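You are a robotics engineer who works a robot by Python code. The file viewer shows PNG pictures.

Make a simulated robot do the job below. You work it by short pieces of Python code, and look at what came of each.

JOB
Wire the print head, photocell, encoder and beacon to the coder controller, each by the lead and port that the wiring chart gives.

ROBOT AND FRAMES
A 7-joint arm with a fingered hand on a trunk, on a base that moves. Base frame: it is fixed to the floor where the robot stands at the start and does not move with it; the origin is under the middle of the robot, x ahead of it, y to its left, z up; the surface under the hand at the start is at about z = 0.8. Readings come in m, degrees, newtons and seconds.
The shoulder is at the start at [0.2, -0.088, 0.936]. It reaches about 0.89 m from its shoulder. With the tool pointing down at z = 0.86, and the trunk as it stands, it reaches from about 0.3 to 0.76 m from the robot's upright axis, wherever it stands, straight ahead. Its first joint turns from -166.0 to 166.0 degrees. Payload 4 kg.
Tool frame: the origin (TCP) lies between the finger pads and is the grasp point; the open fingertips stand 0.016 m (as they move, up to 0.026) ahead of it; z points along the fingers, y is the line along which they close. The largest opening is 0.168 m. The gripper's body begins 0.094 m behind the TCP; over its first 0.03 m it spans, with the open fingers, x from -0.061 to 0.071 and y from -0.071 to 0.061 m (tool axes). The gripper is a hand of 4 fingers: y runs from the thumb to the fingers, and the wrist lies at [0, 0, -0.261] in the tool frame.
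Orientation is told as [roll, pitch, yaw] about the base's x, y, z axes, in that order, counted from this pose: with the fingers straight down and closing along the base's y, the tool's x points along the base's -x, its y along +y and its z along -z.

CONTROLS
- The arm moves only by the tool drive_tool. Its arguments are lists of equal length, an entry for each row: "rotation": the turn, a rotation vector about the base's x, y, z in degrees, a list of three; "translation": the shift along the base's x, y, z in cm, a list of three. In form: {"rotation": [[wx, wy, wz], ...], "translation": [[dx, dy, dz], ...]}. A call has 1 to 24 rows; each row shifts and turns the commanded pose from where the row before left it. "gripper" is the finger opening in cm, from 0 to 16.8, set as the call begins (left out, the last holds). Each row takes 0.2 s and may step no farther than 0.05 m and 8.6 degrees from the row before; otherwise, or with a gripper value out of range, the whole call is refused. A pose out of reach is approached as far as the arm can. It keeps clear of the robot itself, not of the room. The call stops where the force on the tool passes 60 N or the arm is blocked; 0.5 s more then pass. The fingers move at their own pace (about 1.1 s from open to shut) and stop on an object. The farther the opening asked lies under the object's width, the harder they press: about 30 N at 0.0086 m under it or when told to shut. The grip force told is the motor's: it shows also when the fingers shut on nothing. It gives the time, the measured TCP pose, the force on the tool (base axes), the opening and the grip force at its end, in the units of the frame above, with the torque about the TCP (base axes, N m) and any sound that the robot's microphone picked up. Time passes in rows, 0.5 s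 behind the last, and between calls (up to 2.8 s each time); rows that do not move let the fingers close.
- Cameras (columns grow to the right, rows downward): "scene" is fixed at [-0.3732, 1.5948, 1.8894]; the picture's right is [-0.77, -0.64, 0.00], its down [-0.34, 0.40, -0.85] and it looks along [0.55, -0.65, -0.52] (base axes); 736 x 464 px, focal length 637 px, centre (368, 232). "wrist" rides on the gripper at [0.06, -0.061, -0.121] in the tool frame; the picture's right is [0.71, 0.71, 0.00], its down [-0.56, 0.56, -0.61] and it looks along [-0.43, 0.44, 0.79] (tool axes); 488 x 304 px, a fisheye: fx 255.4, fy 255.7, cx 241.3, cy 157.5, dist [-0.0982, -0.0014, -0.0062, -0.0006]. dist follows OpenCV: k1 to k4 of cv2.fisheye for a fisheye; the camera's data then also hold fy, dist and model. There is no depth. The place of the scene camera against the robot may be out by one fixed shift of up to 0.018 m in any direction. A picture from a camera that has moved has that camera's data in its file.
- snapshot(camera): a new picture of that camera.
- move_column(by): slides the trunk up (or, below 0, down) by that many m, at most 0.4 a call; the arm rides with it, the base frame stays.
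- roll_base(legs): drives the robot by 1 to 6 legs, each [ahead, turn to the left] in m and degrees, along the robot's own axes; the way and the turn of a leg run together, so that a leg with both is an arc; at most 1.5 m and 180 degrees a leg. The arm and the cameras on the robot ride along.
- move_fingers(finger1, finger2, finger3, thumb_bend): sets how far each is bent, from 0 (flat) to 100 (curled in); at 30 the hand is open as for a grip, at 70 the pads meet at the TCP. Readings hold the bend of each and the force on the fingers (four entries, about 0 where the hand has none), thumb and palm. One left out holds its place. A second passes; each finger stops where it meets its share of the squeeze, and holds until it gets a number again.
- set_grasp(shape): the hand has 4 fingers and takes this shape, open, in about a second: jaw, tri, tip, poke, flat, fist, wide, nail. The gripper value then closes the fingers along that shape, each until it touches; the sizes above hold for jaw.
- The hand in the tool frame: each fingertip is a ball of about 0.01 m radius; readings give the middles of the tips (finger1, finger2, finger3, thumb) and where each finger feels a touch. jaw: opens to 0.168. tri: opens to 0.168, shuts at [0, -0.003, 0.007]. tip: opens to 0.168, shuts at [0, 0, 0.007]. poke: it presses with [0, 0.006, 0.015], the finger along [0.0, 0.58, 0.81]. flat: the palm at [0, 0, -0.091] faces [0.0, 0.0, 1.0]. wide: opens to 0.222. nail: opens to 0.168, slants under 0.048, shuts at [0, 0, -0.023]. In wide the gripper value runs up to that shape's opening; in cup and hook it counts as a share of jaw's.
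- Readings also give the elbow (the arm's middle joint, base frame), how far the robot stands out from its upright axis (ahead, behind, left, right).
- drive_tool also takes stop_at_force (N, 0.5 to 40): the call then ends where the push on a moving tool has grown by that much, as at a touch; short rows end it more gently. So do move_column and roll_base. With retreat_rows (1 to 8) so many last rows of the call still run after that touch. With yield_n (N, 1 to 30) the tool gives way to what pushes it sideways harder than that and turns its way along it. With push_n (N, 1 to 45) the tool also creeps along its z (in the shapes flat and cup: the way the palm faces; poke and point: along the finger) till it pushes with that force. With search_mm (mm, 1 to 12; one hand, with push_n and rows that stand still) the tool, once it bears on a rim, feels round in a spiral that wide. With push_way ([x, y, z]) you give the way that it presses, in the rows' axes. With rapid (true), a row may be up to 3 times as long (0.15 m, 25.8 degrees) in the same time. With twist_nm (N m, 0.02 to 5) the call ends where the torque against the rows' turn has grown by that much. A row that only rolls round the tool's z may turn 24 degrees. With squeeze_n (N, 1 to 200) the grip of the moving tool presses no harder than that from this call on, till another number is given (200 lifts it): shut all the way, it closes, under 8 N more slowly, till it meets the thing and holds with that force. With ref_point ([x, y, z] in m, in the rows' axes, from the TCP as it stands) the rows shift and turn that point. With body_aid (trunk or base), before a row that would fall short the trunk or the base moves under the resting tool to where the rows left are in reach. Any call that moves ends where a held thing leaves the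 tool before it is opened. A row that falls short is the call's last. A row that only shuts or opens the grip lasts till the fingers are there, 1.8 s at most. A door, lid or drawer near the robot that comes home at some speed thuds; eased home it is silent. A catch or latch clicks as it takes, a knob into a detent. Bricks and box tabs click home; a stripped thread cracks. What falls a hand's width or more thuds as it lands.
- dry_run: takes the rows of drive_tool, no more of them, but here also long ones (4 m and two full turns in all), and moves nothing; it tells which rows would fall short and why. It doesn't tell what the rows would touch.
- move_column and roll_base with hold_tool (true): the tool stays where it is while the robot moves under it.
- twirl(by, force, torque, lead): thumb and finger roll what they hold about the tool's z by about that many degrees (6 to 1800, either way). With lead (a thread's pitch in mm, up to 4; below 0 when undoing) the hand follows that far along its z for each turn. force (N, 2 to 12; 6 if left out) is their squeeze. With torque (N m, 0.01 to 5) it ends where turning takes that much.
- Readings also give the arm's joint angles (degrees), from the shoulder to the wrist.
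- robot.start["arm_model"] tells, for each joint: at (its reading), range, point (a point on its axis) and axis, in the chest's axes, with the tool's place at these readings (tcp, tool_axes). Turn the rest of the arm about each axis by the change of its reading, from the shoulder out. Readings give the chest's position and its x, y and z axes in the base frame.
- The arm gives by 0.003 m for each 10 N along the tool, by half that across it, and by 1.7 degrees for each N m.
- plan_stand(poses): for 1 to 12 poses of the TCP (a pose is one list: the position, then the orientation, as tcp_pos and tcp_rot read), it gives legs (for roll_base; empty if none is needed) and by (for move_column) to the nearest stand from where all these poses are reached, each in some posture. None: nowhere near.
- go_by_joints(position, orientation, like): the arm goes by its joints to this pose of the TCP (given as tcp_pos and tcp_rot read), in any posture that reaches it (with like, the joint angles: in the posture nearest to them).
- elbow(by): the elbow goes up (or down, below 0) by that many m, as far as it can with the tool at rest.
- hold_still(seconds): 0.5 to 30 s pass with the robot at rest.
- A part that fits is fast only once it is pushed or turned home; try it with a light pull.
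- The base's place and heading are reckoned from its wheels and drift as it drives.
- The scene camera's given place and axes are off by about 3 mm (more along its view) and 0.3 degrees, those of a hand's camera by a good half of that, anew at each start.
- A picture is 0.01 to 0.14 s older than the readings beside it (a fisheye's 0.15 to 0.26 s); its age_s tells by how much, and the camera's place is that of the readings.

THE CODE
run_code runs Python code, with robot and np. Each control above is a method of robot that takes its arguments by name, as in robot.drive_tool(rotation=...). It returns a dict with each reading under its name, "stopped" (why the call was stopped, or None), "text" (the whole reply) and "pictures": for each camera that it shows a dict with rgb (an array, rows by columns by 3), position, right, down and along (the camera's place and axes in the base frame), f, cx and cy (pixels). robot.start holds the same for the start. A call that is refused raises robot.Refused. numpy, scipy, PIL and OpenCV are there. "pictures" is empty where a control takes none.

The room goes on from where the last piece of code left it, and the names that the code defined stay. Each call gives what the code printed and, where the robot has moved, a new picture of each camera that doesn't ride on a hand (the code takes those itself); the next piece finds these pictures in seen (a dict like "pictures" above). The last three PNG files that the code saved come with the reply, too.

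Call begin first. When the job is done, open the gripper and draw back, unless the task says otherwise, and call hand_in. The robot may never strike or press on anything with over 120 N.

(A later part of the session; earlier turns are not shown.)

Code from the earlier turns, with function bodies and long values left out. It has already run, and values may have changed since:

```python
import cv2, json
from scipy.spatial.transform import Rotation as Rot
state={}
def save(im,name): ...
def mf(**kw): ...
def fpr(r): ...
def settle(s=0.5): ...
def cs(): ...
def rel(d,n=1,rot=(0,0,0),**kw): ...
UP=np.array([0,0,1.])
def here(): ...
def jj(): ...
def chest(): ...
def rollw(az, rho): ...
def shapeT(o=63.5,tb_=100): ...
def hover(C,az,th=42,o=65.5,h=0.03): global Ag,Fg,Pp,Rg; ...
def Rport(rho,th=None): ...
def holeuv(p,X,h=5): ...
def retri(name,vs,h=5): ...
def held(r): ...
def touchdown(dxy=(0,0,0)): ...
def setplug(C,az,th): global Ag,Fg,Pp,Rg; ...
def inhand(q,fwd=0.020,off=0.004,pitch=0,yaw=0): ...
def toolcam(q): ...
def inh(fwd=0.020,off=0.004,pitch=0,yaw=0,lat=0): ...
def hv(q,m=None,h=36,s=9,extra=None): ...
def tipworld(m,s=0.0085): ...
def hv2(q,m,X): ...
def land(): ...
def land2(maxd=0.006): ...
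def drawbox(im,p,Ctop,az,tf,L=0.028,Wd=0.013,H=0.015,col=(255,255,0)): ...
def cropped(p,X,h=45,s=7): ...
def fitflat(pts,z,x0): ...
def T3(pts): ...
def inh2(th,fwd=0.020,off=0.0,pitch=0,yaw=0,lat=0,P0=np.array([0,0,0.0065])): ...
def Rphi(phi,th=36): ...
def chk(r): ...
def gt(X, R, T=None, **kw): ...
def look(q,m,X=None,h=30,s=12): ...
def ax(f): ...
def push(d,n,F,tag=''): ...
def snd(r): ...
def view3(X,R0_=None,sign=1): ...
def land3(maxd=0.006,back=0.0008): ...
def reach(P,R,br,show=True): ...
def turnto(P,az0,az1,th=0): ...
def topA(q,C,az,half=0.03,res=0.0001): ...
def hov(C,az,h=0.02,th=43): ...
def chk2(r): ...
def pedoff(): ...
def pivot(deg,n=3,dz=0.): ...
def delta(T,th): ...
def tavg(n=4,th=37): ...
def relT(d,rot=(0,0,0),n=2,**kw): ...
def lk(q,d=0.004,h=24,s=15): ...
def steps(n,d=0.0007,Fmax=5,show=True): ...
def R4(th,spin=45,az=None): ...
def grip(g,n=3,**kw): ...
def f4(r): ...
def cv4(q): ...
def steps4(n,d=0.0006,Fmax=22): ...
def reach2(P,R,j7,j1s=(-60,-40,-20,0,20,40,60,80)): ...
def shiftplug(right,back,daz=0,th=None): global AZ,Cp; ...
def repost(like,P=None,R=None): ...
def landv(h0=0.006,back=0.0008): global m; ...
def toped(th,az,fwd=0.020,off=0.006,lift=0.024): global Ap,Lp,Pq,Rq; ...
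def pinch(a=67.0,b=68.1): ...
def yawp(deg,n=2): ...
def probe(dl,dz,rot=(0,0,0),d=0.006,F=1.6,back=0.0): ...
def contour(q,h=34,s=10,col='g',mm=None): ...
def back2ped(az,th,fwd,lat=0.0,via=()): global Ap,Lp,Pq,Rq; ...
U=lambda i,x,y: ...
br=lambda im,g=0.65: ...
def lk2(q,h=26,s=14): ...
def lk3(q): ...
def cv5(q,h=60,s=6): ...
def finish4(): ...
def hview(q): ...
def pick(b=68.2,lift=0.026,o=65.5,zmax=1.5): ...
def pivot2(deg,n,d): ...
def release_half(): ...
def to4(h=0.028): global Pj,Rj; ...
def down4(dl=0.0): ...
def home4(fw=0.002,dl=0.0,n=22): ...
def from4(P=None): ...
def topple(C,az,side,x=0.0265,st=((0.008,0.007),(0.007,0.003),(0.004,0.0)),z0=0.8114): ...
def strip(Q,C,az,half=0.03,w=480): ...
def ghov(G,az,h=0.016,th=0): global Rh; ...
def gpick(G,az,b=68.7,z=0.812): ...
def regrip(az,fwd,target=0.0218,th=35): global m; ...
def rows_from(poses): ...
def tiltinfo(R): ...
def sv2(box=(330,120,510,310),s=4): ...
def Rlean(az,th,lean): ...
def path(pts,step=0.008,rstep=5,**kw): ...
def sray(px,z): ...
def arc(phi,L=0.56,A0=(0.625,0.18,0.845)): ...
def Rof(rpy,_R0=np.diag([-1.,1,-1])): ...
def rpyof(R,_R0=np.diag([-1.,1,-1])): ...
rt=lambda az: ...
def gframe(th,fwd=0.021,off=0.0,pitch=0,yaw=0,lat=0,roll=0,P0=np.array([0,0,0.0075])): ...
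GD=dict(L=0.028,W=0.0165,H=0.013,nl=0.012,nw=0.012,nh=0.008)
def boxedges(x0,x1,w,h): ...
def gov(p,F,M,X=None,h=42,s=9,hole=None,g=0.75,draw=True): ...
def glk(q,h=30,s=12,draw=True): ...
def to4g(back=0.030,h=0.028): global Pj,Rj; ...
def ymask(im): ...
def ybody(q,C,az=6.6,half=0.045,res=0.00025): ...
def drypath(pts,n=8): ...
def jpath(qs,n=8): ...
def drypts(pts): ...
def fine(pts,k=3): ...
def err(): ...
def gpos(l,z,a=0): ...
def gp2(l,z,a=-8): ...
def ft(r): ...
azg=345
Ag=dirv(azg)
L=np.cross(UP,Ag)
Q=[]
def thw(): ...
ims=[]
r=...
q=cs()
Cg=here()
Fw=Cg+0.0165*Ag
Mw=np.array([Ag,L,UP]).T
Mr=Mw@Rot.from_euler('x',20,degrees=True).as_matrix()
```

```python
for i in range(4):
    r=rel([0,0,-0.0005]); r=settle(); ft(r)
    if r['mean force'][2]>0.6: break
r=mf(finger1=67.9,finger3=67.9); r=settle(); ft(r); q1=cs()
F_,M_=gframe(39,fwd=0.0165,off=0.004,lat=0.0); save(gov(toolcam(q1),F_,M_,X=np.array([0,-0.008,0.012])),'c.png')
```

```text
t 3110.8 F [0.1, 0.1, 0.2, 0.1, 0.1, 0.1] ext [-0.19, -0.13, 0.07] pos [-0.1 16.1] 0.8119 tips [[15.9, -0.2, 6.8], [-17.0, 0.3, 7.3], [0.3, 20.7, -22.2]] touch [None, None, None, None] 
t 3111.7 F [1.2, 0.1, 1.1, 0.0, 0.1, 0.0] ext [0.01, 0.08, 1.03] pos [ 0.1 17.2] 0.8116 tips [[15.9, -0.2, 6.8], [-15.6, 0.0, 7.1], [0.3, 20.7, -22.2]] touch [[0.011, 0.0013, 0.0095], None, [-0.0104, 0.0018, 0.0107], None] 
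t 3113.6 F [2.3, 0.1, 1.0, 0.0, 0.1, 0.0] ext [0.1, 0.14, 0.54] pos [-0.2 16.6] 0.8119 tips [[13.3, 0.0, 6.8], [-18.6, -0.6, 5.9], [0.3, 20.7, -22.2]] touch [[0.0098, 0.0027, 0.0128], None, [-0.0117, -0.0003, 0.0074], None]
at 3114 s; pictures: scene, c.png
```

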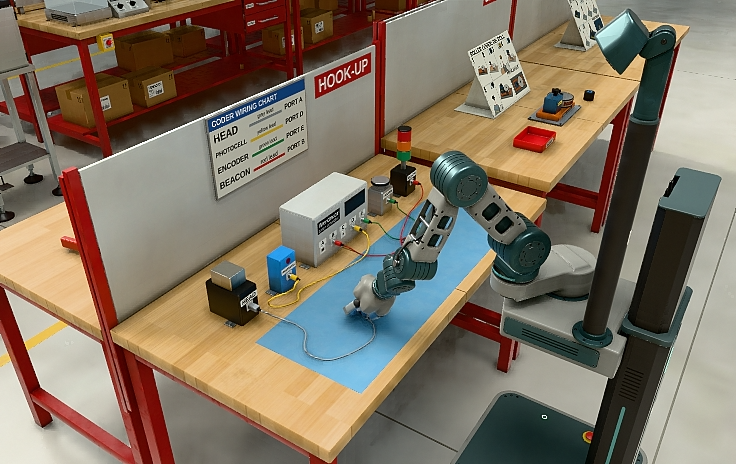

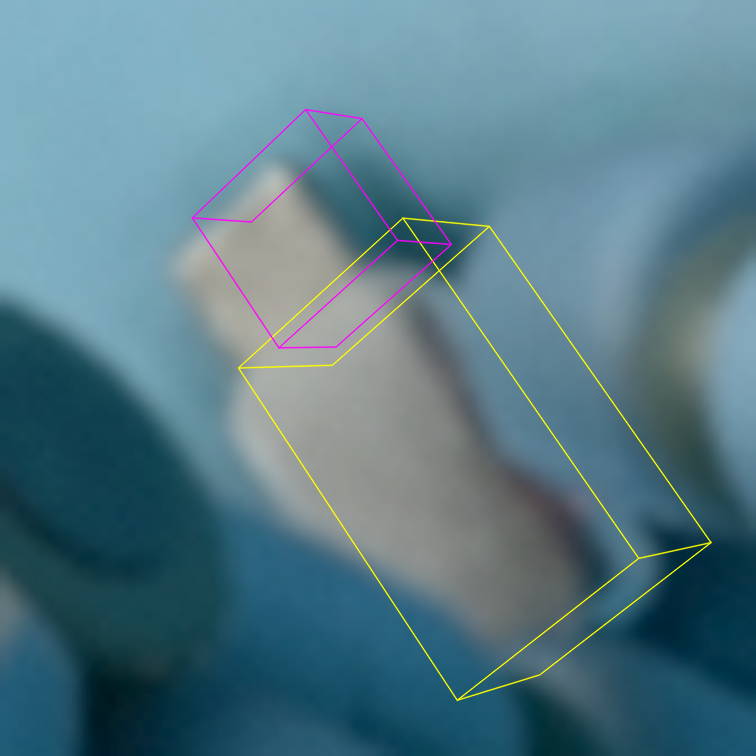

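```python
r=rel([0,0,0.0012],n=2); r=settle(); ft(r); q0=cs()
r=mf(finger1=67.8,finger3=67.8); r=settle(); ft(r); q1=cs()
F_,M_=gframe(39,fwd=0.0155,off=0.004,lat=0.001); save(np.hstack([gov(toolcam(x),F_,M_,X=np.array([0,-0.008,0.012])) for x in (q0,q1)]),'c.png')
```

```text
t 3115.3 F [0.3, 0.1, 0.3, 0.1, 0.0, 0.0] ext [-0.36, -0.09, 0.27] pos [ 1.  17.3] 0.8121 tips [[20.9, -0.6, 7.1], [-11.9, 0.4, 6.8], [0.3, 20.7, -22.2]] touch [None, None, None, None] 
t 3117.6 F [0.4, 0.0, 0.5, 0.1, 0.1, 0.0] ext [-0.02, -0.5, -0.19] pos [ 0.9 17.3] 0.8121 tips [[20.2, -0.8, 6.8], [-13.5, -0.4, 7.2], [0.3, 20.7, -22.2]] touch [[0.0104, 0.0, 0.0073], None, [-0.0058, 0.0002, 0.0081], None]
at 3118 s; pictures: scene, c.png
```

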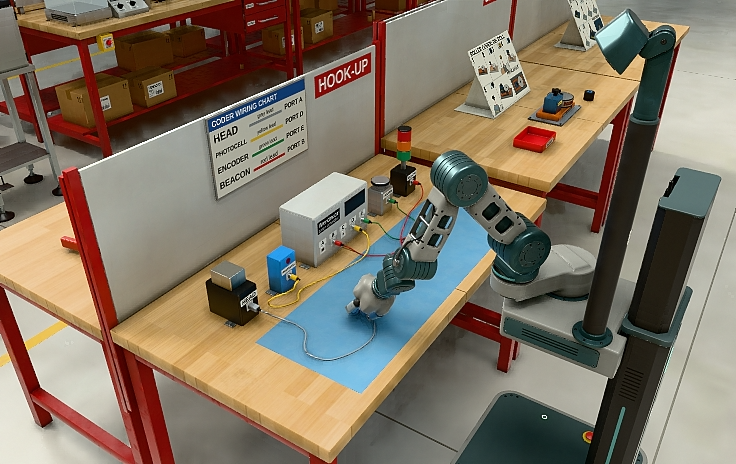

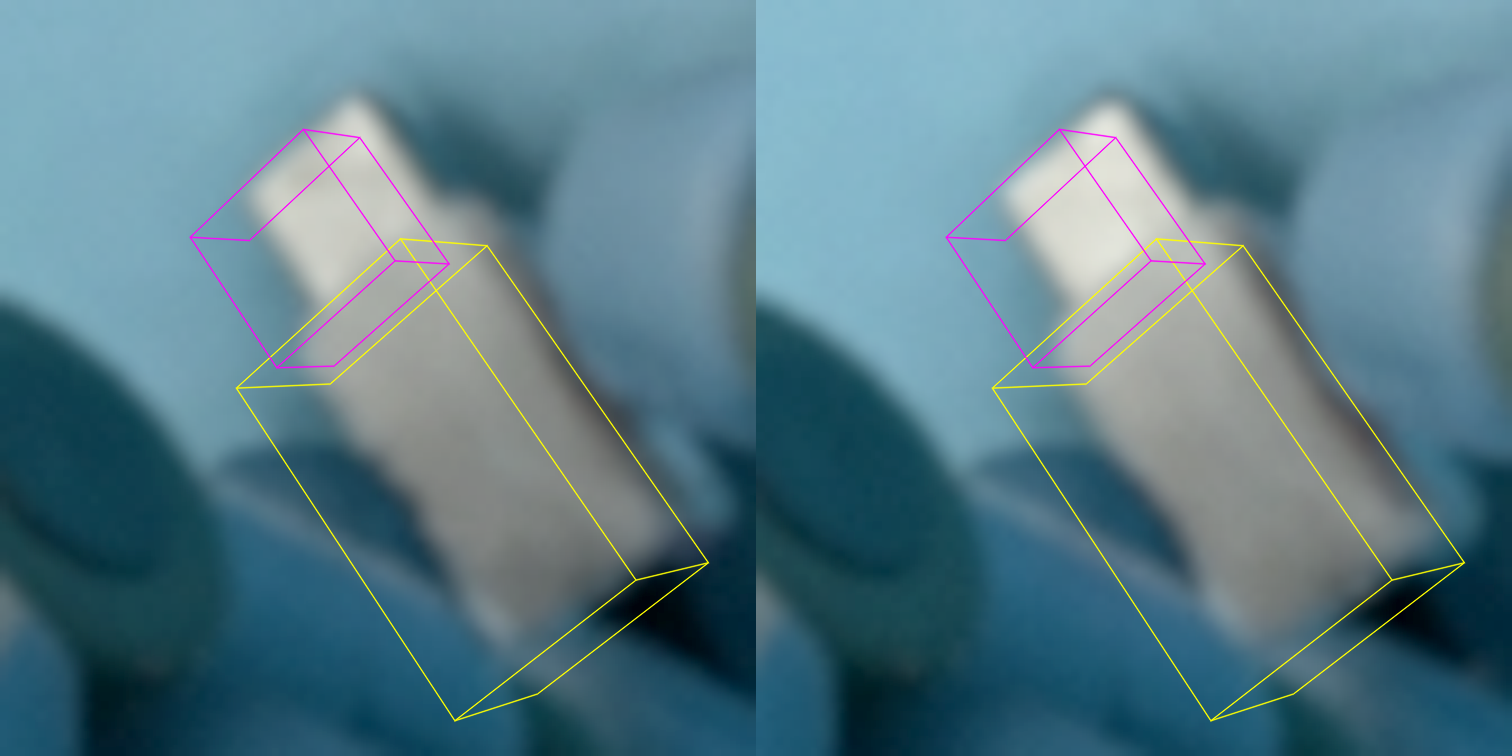

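```python
print([k for k in r.keys()]); print(r.get('finger bends'),r.get('bends'))
r=mf(finger1=68.0); r=settle(); ft(r); fpr(r); q0=cs()
F_,M_=gframe(39,fwd=0.0165,off=0.004,lat=0.0); save(gov(toolcam(q0),F_,M_,X=np.array([0,-0.008,0.012])),'c.png')
```

```text
['stopped', 'text', 't', 'tcp_pos', 'tcp_rot', 'force', 'mean force', 'moment', 'gripper_width', 'grip_force', 'shape', 'bend', 'finger forces', 'fingertips', 'touch', 'joint angles', 'elbow', 'trunk travel left (down, up)', 'robot x, y, heading', 'stands out', 'chest position', 'chest axes', 'pictures']
None None
t 3119.6 F [1.1, 0.0, 0.9, 0.0, 0.1, 0.1] ext [-0.1, 0.03, 0.07] pos [ 1.1 17.2] 0.8121 tips [[14.1, -0.2, 6.5], [-19.3, -0.2, 6.9], [0.3, 20.7, -22.2]] touch [[0.0056, 0.0002, 0.0078], None, [-0.0125, 0.0014, 0.0077], None] 
[68.0, 100.0, 65.0, 99.0] [1.1, 0.0, 0.9, 0.0, 0.1, 0.1] [[0.0141, -0.0002, 0.0065], [-0.0002, -0.0194, -0.0531], [-0.0193, -0.0002, 0.0069], [0.0003, 0.0207, -0.0222]] 0.0235 1.6
at 3120 s; pictures: scene, c.png
```

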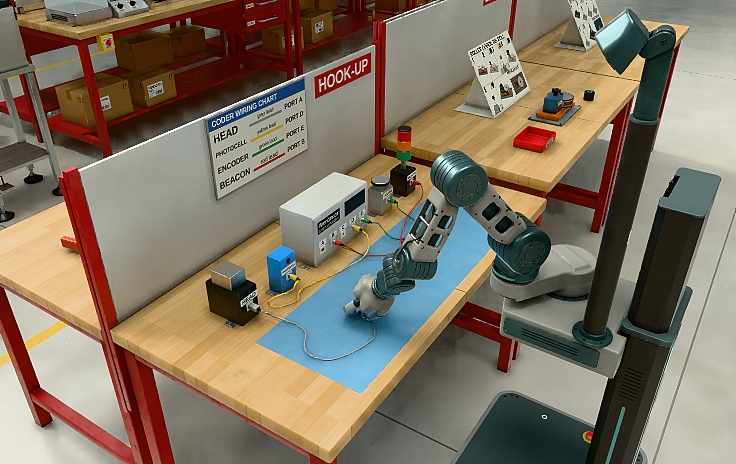

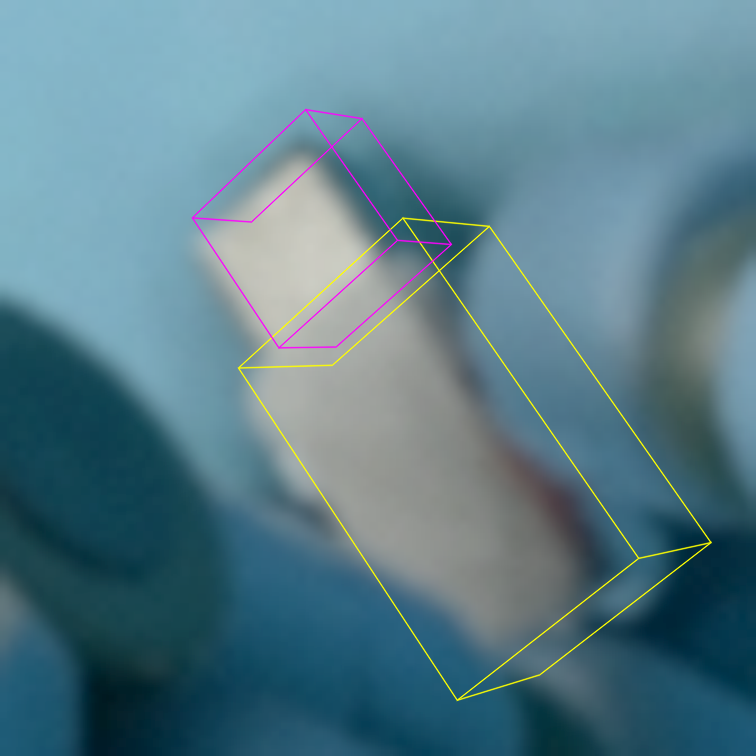

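```python
r=mf(finger1=68.3,finger3=68.3); ft(r); r=settle(); ft(r); fpr(r); q0=cs()
save(gov(toolcam(q0),F_,M_,X=np.array([0,-0.008,0.012])),'c.png')
```

```text
t 3121.1 F [2.0, 0.1, 2.5, 0.0, 0.1, 0.0] ext [0.05, -0.13, 0.24] pos [ 1.  17.2] 0.8122 tips [[10.2, 0.2, 6.2], [-21.9, -1.0, 8.9], [0.3, 20.7, -22.2]] touch [[0.0025, 0.0005, 0.0072], None, [-0.0162, 0.0004, 0.0108], None] 
t 3121.8 F [4.1, 0.1, 4.1, 0.0, 0.0, 0.1] ext [-0.14, -0.27, 0.22] pos [ 1.1 17.2] 0.812 tips [[11.4, -0.4, 6.7], [-19.0, -0.4, 7.0], [0.3, 20.7, -22.2]] touch [[0.0037, 0.0002, 0.0066], None, [-0.0127, 0.0, 0.0068], None] 
[69.0, 100.0, 65.0, 99.0] [4.1, 0.1, 4.1, 0.0, 0.0, 0.1] [[0.0114, -0.0004, 0.0067], [-0.0002, -0.0194, -0.0531], [-0.019, -0.0004, 0.007], [0.0003, 0.0207, -0.0222]] 0.0222 4.1
at 3122 s; pictures: scene, c.png
```

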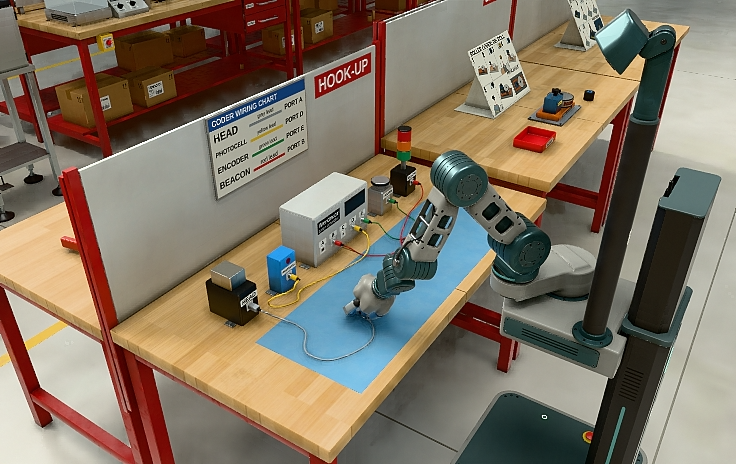

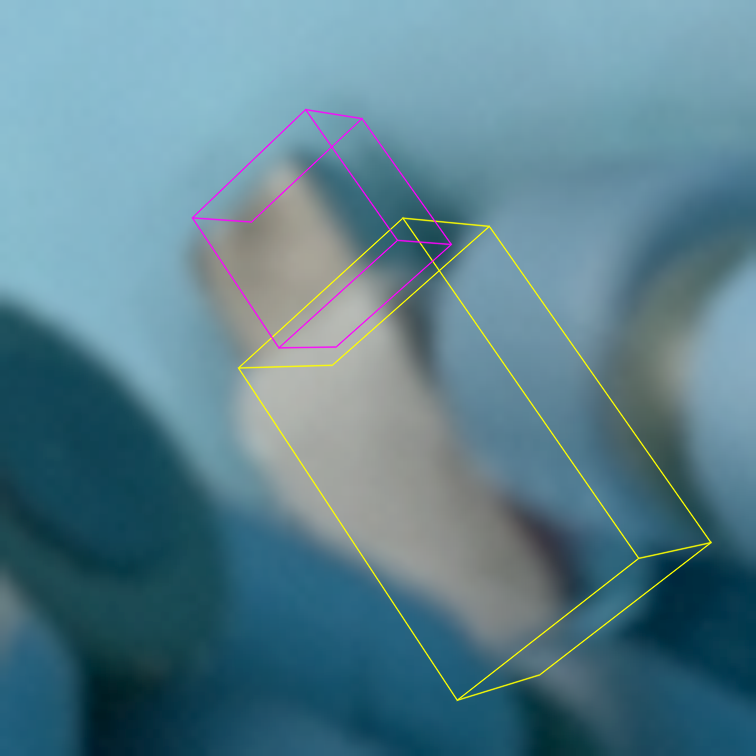

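```python
r=settle(1.5); ft(r)
r=rel([0,0,0.003],n=3); r=settle(1); ft(r); q0=cs()
r=mf(finger3=68.8); ft(r); r=settle(1); ft(r); fpr(r); q1=cs()
F_,M_=gframe(39,fwd=0.0165,off=0.004,lat=0.003)
save(np.hstack([gov(toolcam(x),F_,M_,X=np.array([0,-0.008,0.012])) for x in (q0,q1)]),'c.png')
```

```text
t 3123.3 F [4.2, 0.0, 4.1, 0.0, 0.0, 0.0] ext [-0.02, -0.06, 0.05] pos [ 1.1 17.2] 0.8121 tips [[11.4, -0.4, 6.7], [-19.0, -0.4, 7.0], [0.3, 20.7, -22.2]] touch [[0.0039, 0.0002, 0.0067], None, [-0.0135, -0.0002, 0.0069], None] 
t 3125.2 F [4.2, 0.1, 4.1, 0.1, 0.1, 0.1] ext [-0.04, -0.05, -0.13] pos [ 1.3 16.6] 0.8161 tips [[11.4, -0.4, 6.7], [-19.0, -0.4, 7.0], [0.3, 20.7, -22.2]] touch [[0.004, -0.0003, 0.0066], None, [-0.0131, -0.0002, 0.0062], None] 
t 3126.5 F [1.9, 0.1, 1.8, 0.1, 0.1, 0.0] ext [-0.04, 0.07, -0.3] pos [ 1.3 16.6] 0.8161 tips [[12.0, 0.2, 7.1], [-20.2, 0.3, 7.9], [0.3, 20.7, -22.2]] touch [[0.0033, -0.0008, 0.0077], None, [-0.0135, -0.0004, 0.0074], None] 
t 3127.6 F [5.0, 0.1, 4.8, 0.1, 0.1, 0.1] ext [0.03, -0.22, -0.27] pos [ 1.3 16.7] 0.8161 tips [[16.8, -0.5, 9.3], [-13.2, -0.5, 7.3], [0.3, 20.7, -22.2]] touch [[0.0101, -0.0004, 0.008], None, [-0.0068, -0.0001, 0.0081], None] 
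[66.0, 100.0, 68.0, 99.0] [5.0, 0.1, 4.8, 0.1, 0.1, 0.1] [[0.0168, -0.0005, 0.0093], [-0.0002, -0.0194, -0.0531], [-0.0132, -0.0005, 0.0073], [0.0003, 0.0207, -0.0222]] 0.0263 5.0
at 3128 s; pictures: scene, c.png
```

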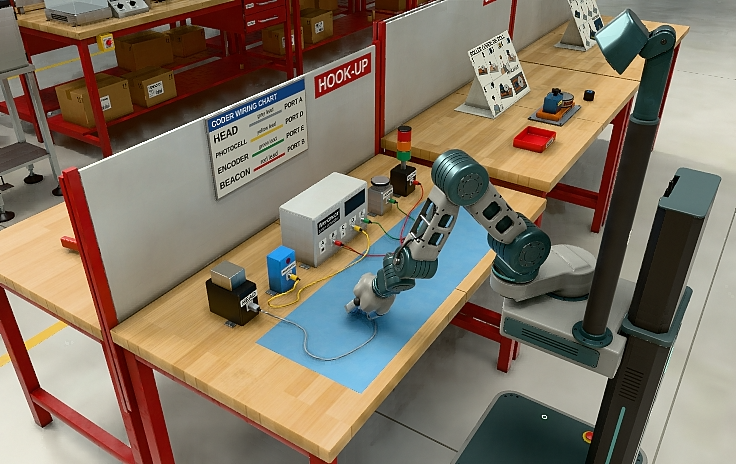

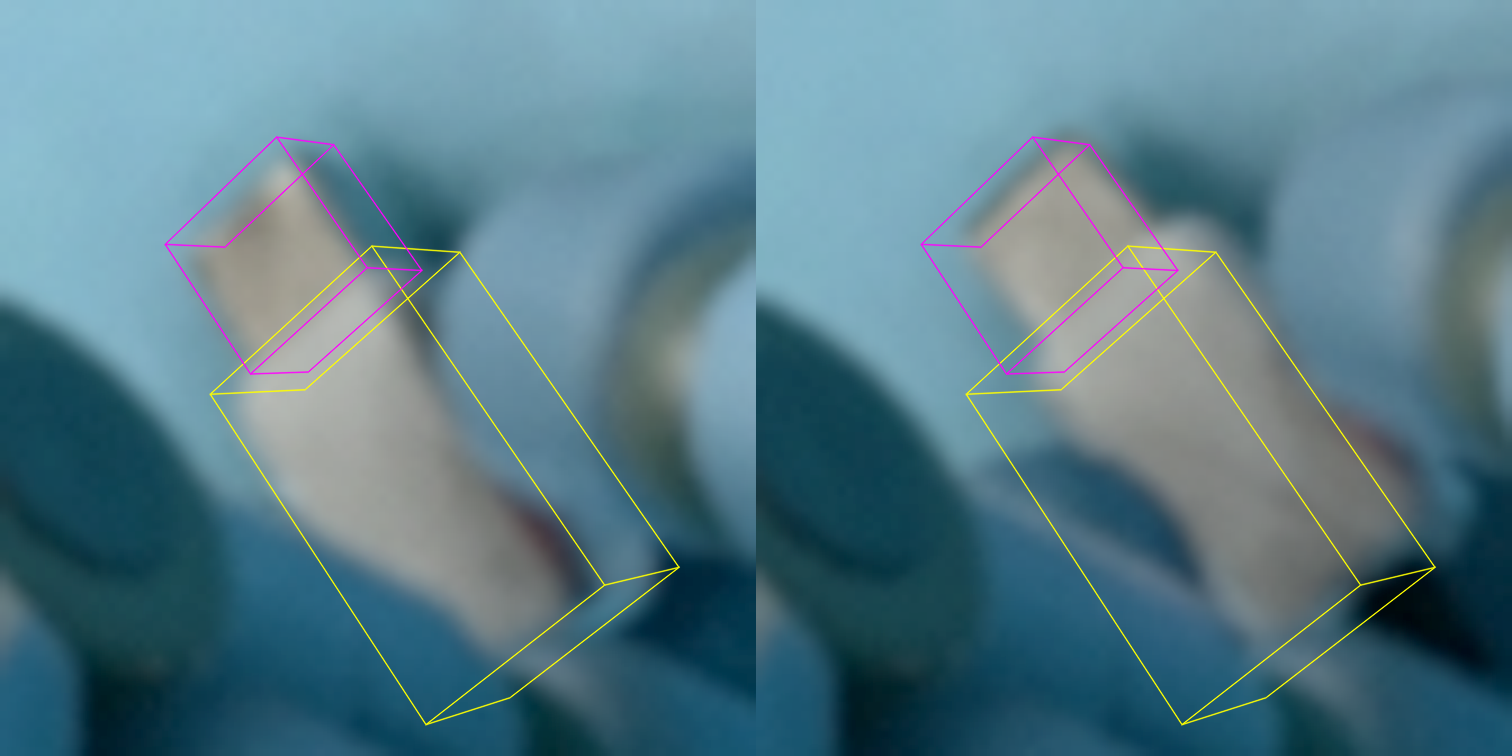

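```python
r=mf(finger1=69.2,finger3=69.2); ft(r); r=settle(1.5); ft(r); r=settle(1); ft(r); q1=cs()
def tipfit(n=1):
    f=np.array(state['r']['fingertips']); c=(f[0]+f[2])/2; d=f[0]-f[2]; return c,np.degrees(np.arctan2(d[2],d[0])),np.degrees(np.arctan2(d[1],d[0]))
c_,tz,ty=tipfit(); print(c_,tz,ty)
F_,M_=gframe(39,fwd=0.0155,off=0.0045,lat=-c_[0],yaw=tz*0.63,roll=tz*0.78,P0=np.array([0,0,c_[2]]))
save(np.hstack([gov(toolcam(q1),F_,M_,X=np.array([0,-0.008,0.012]),draw=d) for d in (True,False)]),'c.png'); print(GD)
```

```text
t 3128.7 F [8.8, 0.1, 9.0, 0.0, 0.0, 0.0] ext [-0.05, -0.24, -0.02] pos [ 1.3 16.6] 0.8161 tips [[12.1, -0.3, 7.3], [-16.8, 0.4, 10.7], [0.3, 20.7, -22.2]] touch [[0.004, 0.0007, 0.0078], None, [-0.0122, 0.0007, 0.0108], None] 
t 3130.2 F [8.9, 0.0, 8.9, 0.1, 0.0, 0.0] ext [0.23, 0.05, -0.3] pos [ 1.3 16.6] 0.8161 tips [[12.1, -0.3, 7.3], [-16.8, 0.4, 10.7], [0.3, 20.7, -22.2]] touch [[0.0049, -0.0002, 0.0081], None, [-0.0122, -0.0005, 0.0106], None] 
t 3131.2 F [8.9, 0.0, 8.9, 0.0, 0.0, 0.0] ext [-0.06, 0.22, -0.25] pos [ 1.3 16.6] 0.8161 tips [[12.1, -0.3, 7.3], [-16.8, 0.4, 10.7], [0.3, 20.7, -22.2]] touch [[0.0047, 0.0003, 0.008], None, [-0.0113, -0.0001, 0.0102], None] 
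[-0.0023  0.0001  0.009 ] -6.709836807756933 -1.387515747443205
{'L': 0.028, 'W': 0.0165, 'H': 0.013, 'nl': 0.012, 'nw': 0.012, 'nh': 0.008}
at 3131 s; pictures: scene, c.png
```

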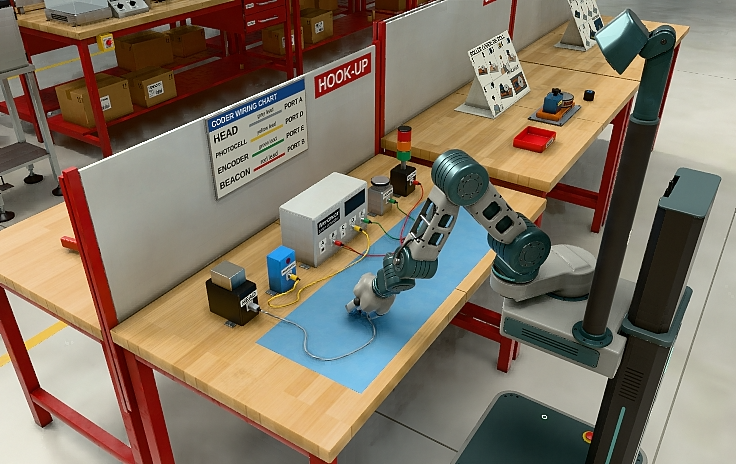

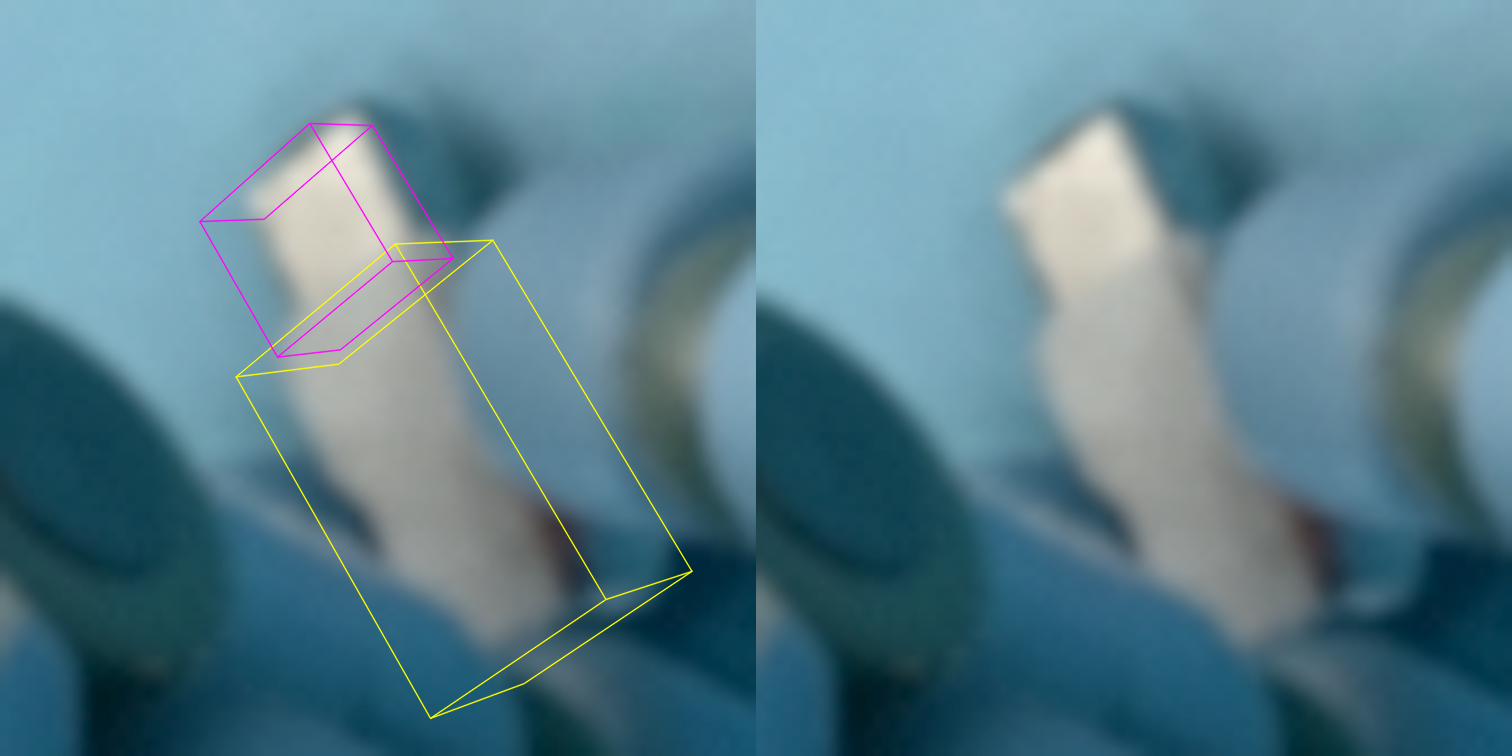

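```python
r=mf(finger3=67.8); ft(r); r=settle(1.5); ft(r); r=settle(1); ft(r); q1=cs()
c_,tz,ty=tipfit(); print(c_,tz,ty)
F_,M_=gframe(39,fwd=0.0155,off=0.0045,lat=-c_[0],yaw=tz*0.63,roll=tz*0.78,P0=np.array([0,0,c_[2]]))
save(np.hstack([gov(toolcam(q1),F_,M_,X=np.array([0,-0.008,0.012]),draw=d) for d in (True,False)]),'c.png')
```

```text
t 3132.5 F [4.6, 0.0, 5.6, 0.0, 0.1, 0.1] ext [0.06, 0.21, 0.79] pos [-0.6 17.1] 0.8161 tips [[16.1, 0.2, 8.4], [-15.0, 0.5, 6.9], [0.3, 20.7, -22.2]] touch [[0.0085, 0.0016, 0.0098], None, [-0.0092, 0.0005, 0.0092], None] 
t 3134.0 F [7.1, 0.1, 8.0, 0.0, 0.1, 0.1] ext [0.27, 0.43, 2.85] pos [-0.3 16.9] 0.8161 tips [[14.2, -0.4, 7.9], [-15.0, 0.5, 6.9], [0.3, 20.7, -22.2]] touch [[0.0091, 0.0034, 0.0101], None, [-0.0087, 0.0008, 0.0081], None] 
t 3135.0 F [7.0, 0.0, 8.1, 0.0, 0.0, 0.1] ext [0.27, 0.3, 2.57] pos [-0.3 16.9] 0.8161 tips [[14.2, -0.4, 7.9], [-15.0, 0.5, 6.9], [0.3, 20.7, -22.2]] touch [[0.0085, 0.0029, 0.0099], None, [-0.0085, 0.0015, 0.0093], None] 
[-0.0004  0.      0.0074] 1.961417667770342 -1.7654069084620791
at 3135 s; pictures: scene, c.png
```

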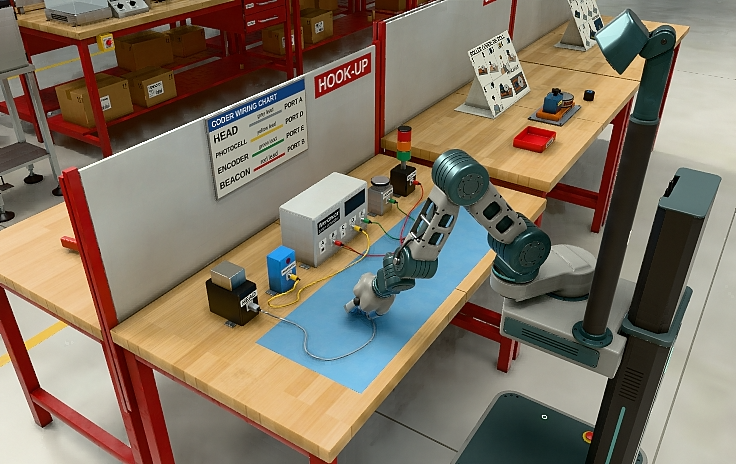

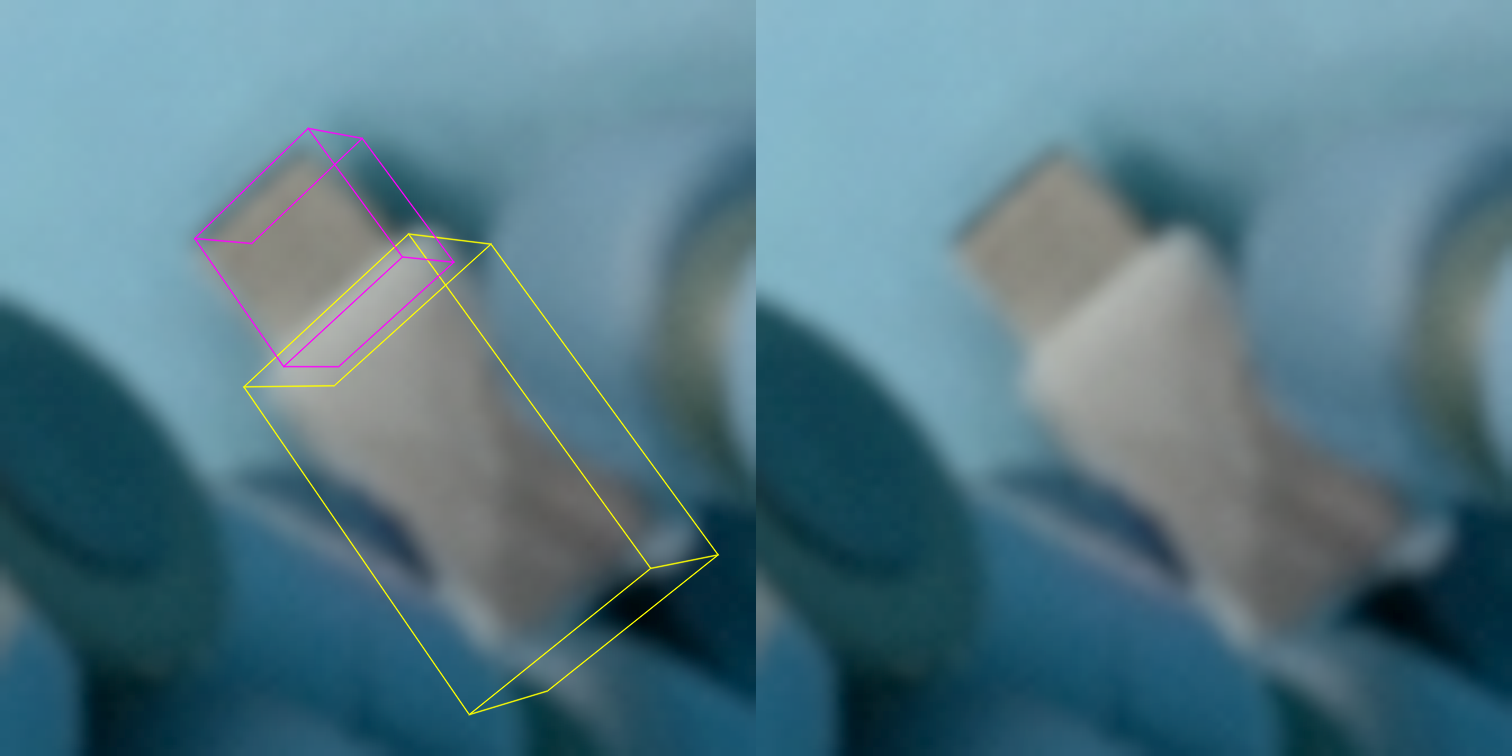

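```python
Q=[]
r=mf(finger1=67.2,finger3=67.2); ft(r); Q.append(cs())
r=rel([0,0,-0.0026],n=4); r=settle(); ft(r); Q.append(cs())
for deg,dz in [(-13,0),(-13,-0.0004),(-13,-0.0012)]:
    r=pivot(deg,n=3,dz=dz); r=settle(); ft(r); print('theta',round(thw(),1)); Q.append(cs())
    if r['mean force'][2]>5: break
Cg=here(); Cg[2]=0.8135
strip(Q,Cg,azg,half=0.035)
```

```text
t 3136.2 F [2.9, 0.0, 2.1, 0.0, 0.0, 0.0] ext [0.01, -0.1, 0.92] pos [ 0.7 16.1] 0.816 tips [[14.7, -0.7, 7.8], [-17.6, 0.5, 8.5], [0.3, 20.7, -22.2]] touch [[0.0091, 0.0032, 0.0104], None, [-0.0115, 0.0034, 0.0113], None] 
t 3138.0 F [2.8, 0.1, 3.5, 0.0, 0.0, 0.0] ext [1.17, 0.51, 3.81] pos [ 0.4 18.6] 0.8147 tips [[16.5, 0.5, 6.2], [-17.1, 0.1, 7.1], [0.3, 20.7, -22.2]] touch [[0.0091, 0.0021, 0.0092], None, [-0.0096, 0.0021, 0.0096], None] 
t 3139.4 F [3.0, 0.0, 3.6, 0.0, 0.0, 0.0] ext [0.63, 0.97, 3.74] pos [ 0.5 17.5] 0.8148 tips [[16.5, 0.5, 6.2], [-17.1, 0.1, 7.1], [0.3, 20.7, -22.2]] touch [[0.0088, 0.0009, 0.0089], None, [-0.0099, 0.0004, 0.0109], None] 
theta 26.3
t 3140.9 F [2.5, 0.1, 3.8, 0.1, 0.0, 0.1] ext [0.25, 0.99, 2.78] pos [-1.2 17.6] 0.814 tips [[16.5, 0.5, 6.2], [-17.1, 0.1, 7.1], [0.3, 20.7, -22.2]] touch [[0.0087, 0.0008, 0.0085], None, [-0.0097, 0.0, 0.01], None] 
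theta 13.3
t 3142.4 F [2.2, 0.1, 2.0, 0.0, 0.0, 0.1] ext [0.2, 0.17, 0.46] pos [-0.5 17. ] 0.8117 tips [[16.5, 0.5, 6.2], [-17.1, 0.1, 7.1], [0.3, 20.7, -22.2]] touch [[0.0096, 0.0002, 0.0045], None, [-0.0099, 0.0, 0.0094], None] 
theta 0.2
at 3142 s; pictures: scene, c.png
```

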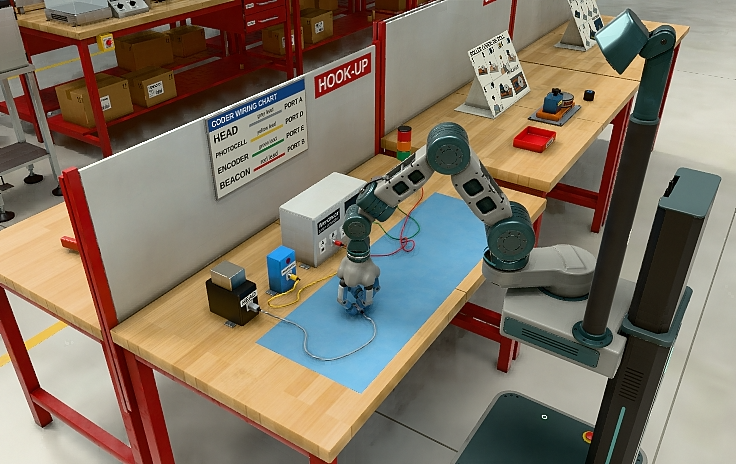

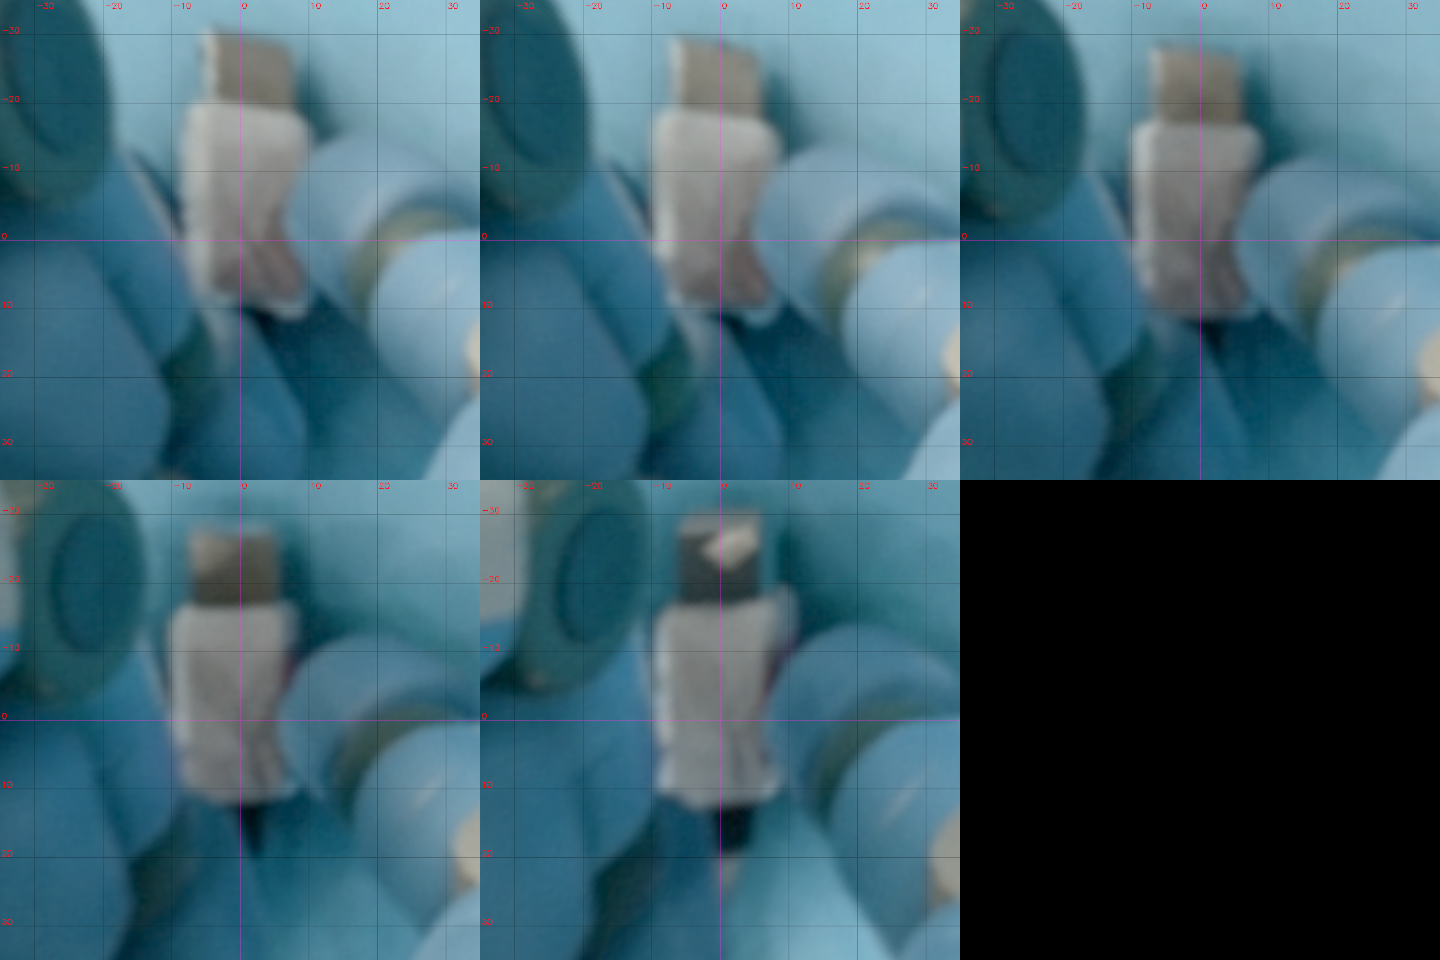

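```python
Q=[]
r=mf(thumb_bend=83); r=settle(0.7); ft(r); Q.append(cs())
r=mf(finger1=65,finger3=65); r=settle(0.7); ft(r); Q.append(cs())
r=settle(1.0); ft(r); Q.append(cs())
strip(Q,Cg,azg,half=0.035)
```

```text
t 3144.2 F [2.3, 0.0, 2.9, 0.0, 2.4, 0.0] ext [-0.01, 0.08, 1.97] pos [ 1.6 17.4] 0.8143 tips [[16.5, 0.5, 6.2], [-16.3, 0.2, 7.4], [-0.3, 9.4, -5.4]] touch [[0.0077, -0.0008, 0.0062], None, [-0.009, -0.0001, 0.0072], [0.0003, 0.0108, 0.0057]] 
t 3145.8 F [0.1, 0.1, 0.0, 0.0, 0.1, 0.1] ext [0.09, -0.33, 0.25] pos [-0.2 17.4] 0.8129 tips [[19.5, 0.1, 6.8], [-19.1, -0.3, 7.2], [-0.5, 8.1, -5.4]] touch [None, None, None, None] 
t 3146.8 F [0.0, 0.1, 0.1, 0.0, 0.4, 0.1] ext [-0.17, 0.06, 0.53] pos [-0.2 17.4] 0.8129 tips [[19.5, 0.1, 6.8], [-19.1, -0.3, 7.2], [-0.5, 8.1, -5.4]] touch [None, None, None, None]
at 3147 s; pictures: scene, c.png
```

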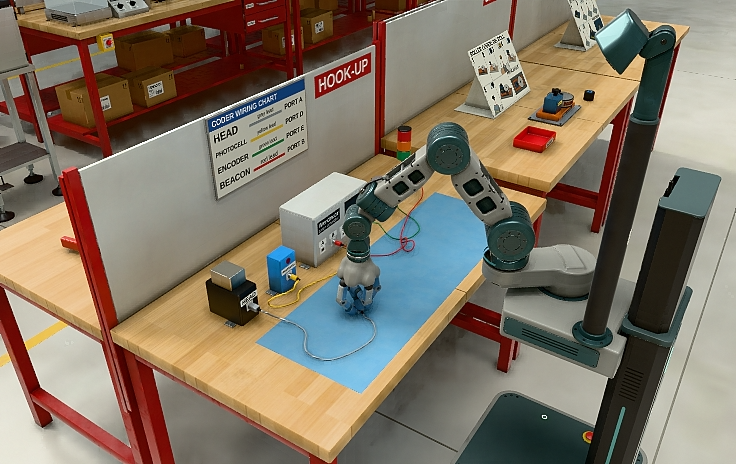

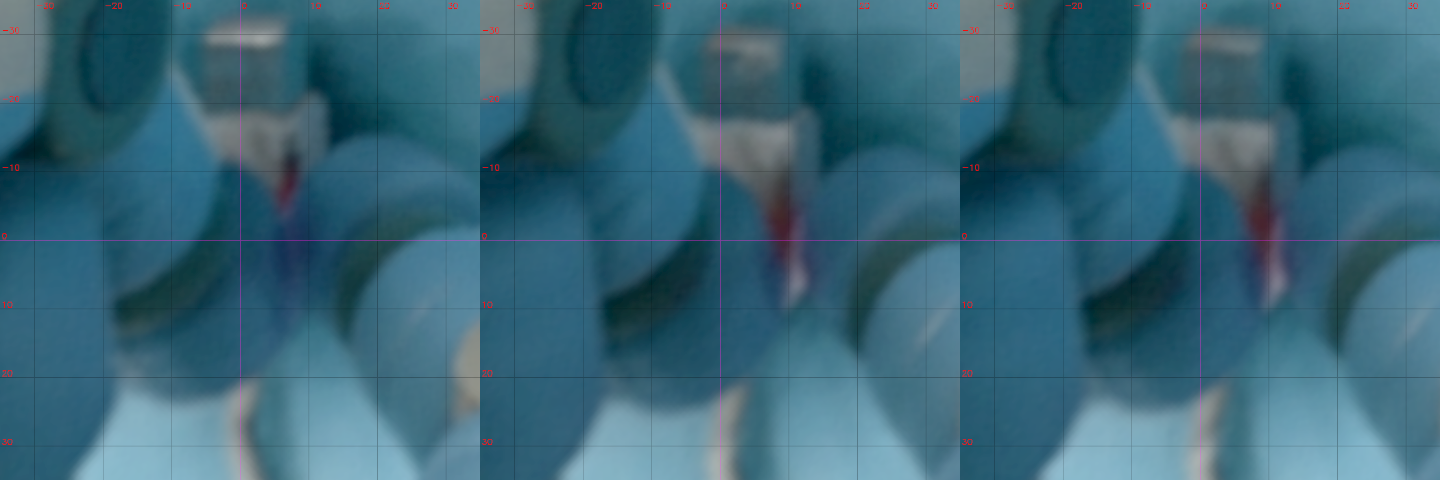

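```python
Q=[]
r=rel([0,0,-0.0011]-0.001*L,n=2); r=settle(); ft(r); Q.append(cs())
r=mf(finger1=67.25,finger3=67.25); r=settle(); ft(r); Q.append(cs())
if min(r['finger forces'][0],r['finger forces'][2])>1.5:
    r=mf(thumb_bend=100); r=settle(1); ft(r); Q.append(cs())
strip(Q,Cg,azg,half=0.035)
```

```text
t 3148.3 F [0.0, 0.1, 0.0, 0.0, 0.7, 0.0] ext [-0.37, 0.21, 0.28] pos [-0.4 17.4] 0.8096 tips [[19.5, 0.1, 6.8], [-19.1, -0.3, 7.2], [-0.5, 9.2, -6.3]] touch [None, None, None, [0.0066, 0.0103, 0.0039]] 
t 3150.1 F [1.6, 0.0, 1.6, 0.0, 0.0, 0.0] ext [0.29, 0.32, 0.59] pos [ 0.1 15.6] 0.8102 tips [[16.6, -0.6, 5.9], [-16.1, 0.8, 6.5], [-0.1, 9.6, -8.4]] touch [[0.009, 0.0007, 0.0057], None, [-0.0079, -0.0002, 0.0069], None] 
t 3152.4 F [2.8, 0.1, 4.9, 0.0, 0.0, 0.1] ext [0.24, -0.08, 2.09] pos [ 0.7 15.8] 0.8111 tips [[15.7, -0.2, 5.3], [-16.6, 0.2, 8.3], [0.5, 20.6, -22.6]] touch [[0.0083, 0.0003, 0.0067], None, [-0.0135, 0.0008, 0.0115], None]
at 3152 s; pictures: scene, c.png
```

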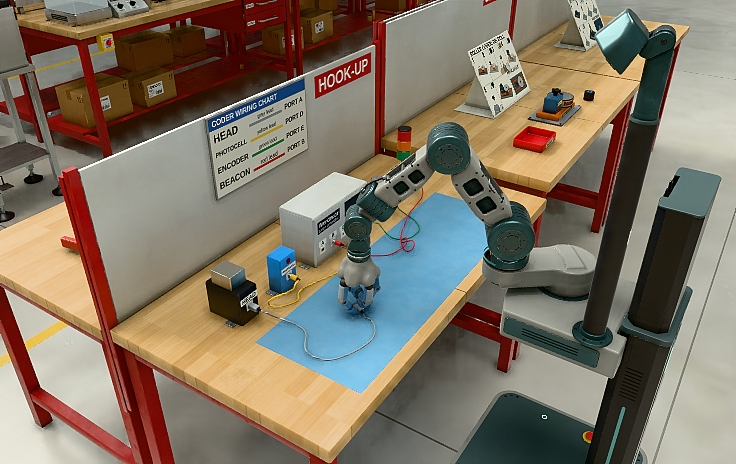

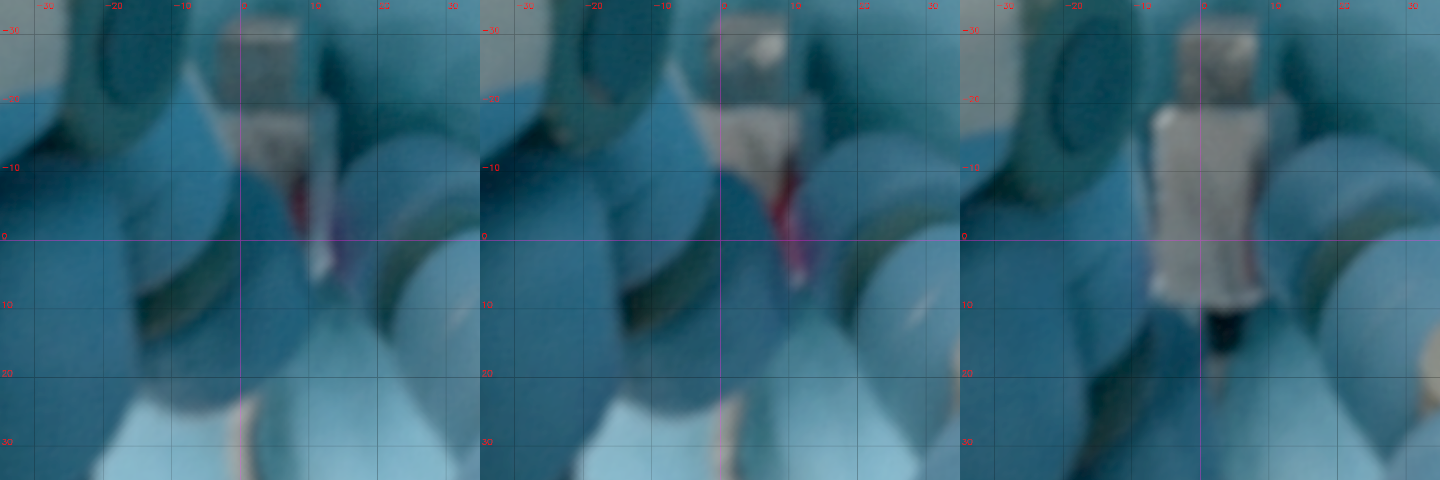

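```python
Q=[]
r=rel([0,0,0.002],n=2); r=settle(1); ft(r); Q.append(cs())
r=settle(2); ft(r); Q.append(cs())
if min(r['finger forces'][0],r['finger forces'][2])>1.2:
    r=rel([0,0,0.004],n=2); r=settle(2); ft(r); Q.append(cs())
F_,M_=gframe(0,fwd=0.0185,off=0.004,lat=0)
save(np.hstack([cv2.resize(gov(toolcam(x),F_,M_,X=np.array([0,-0.008,0.012])),(500,500)) for x in Q]),'c.png')
```

```text
t 3154.4 F [2.8, 0.0, 2.8, 0.0, 0.0, 0.0] ext [-0.13, -0.43, -0.12] pos [ 0.7 17. ] 0.8114 tips [[16.0, 0.1, 6.3], [-17.1, -0.2, 7.8], [0.5, 20.6, -22.6]] touch [[0.0076, -0.0007, 0.007], None, [-0.009, -0.0003, 0.0079], None] 
t 3156.4 F [2.7, 0.0, 2.7, 0.1, 0.0, 0.0] ext [0.13, -0.09, -0.04] pos [ 0.7 17. ] 0.8113 tips [[16.0, 0.1, 6.3], [-17.1, -0.2, 7.8], [0.5, 20.6, -22.6]] touch [[0.0086, -0.0004, 0.0074], None, [-0.0092, -0.0003, 0.0087], None] 
t 3159.0 F [2.7, 0.0, 2.7, 0.1, 0.0, 0.1] ext [-0.02, -0.06, -0.27] pos [ 1.6 17. ] 0.8169 tips [[16.0, 0.1, 6.3], [-17.1, -0.2, 7.8], [0.5, 20.6, -22.6]] touch [[0.0081, -0.0002, 0.0064], None, [-0.009, 0.0, 0.0083], None]
at 3159 s; pictures: scene, c.png
```

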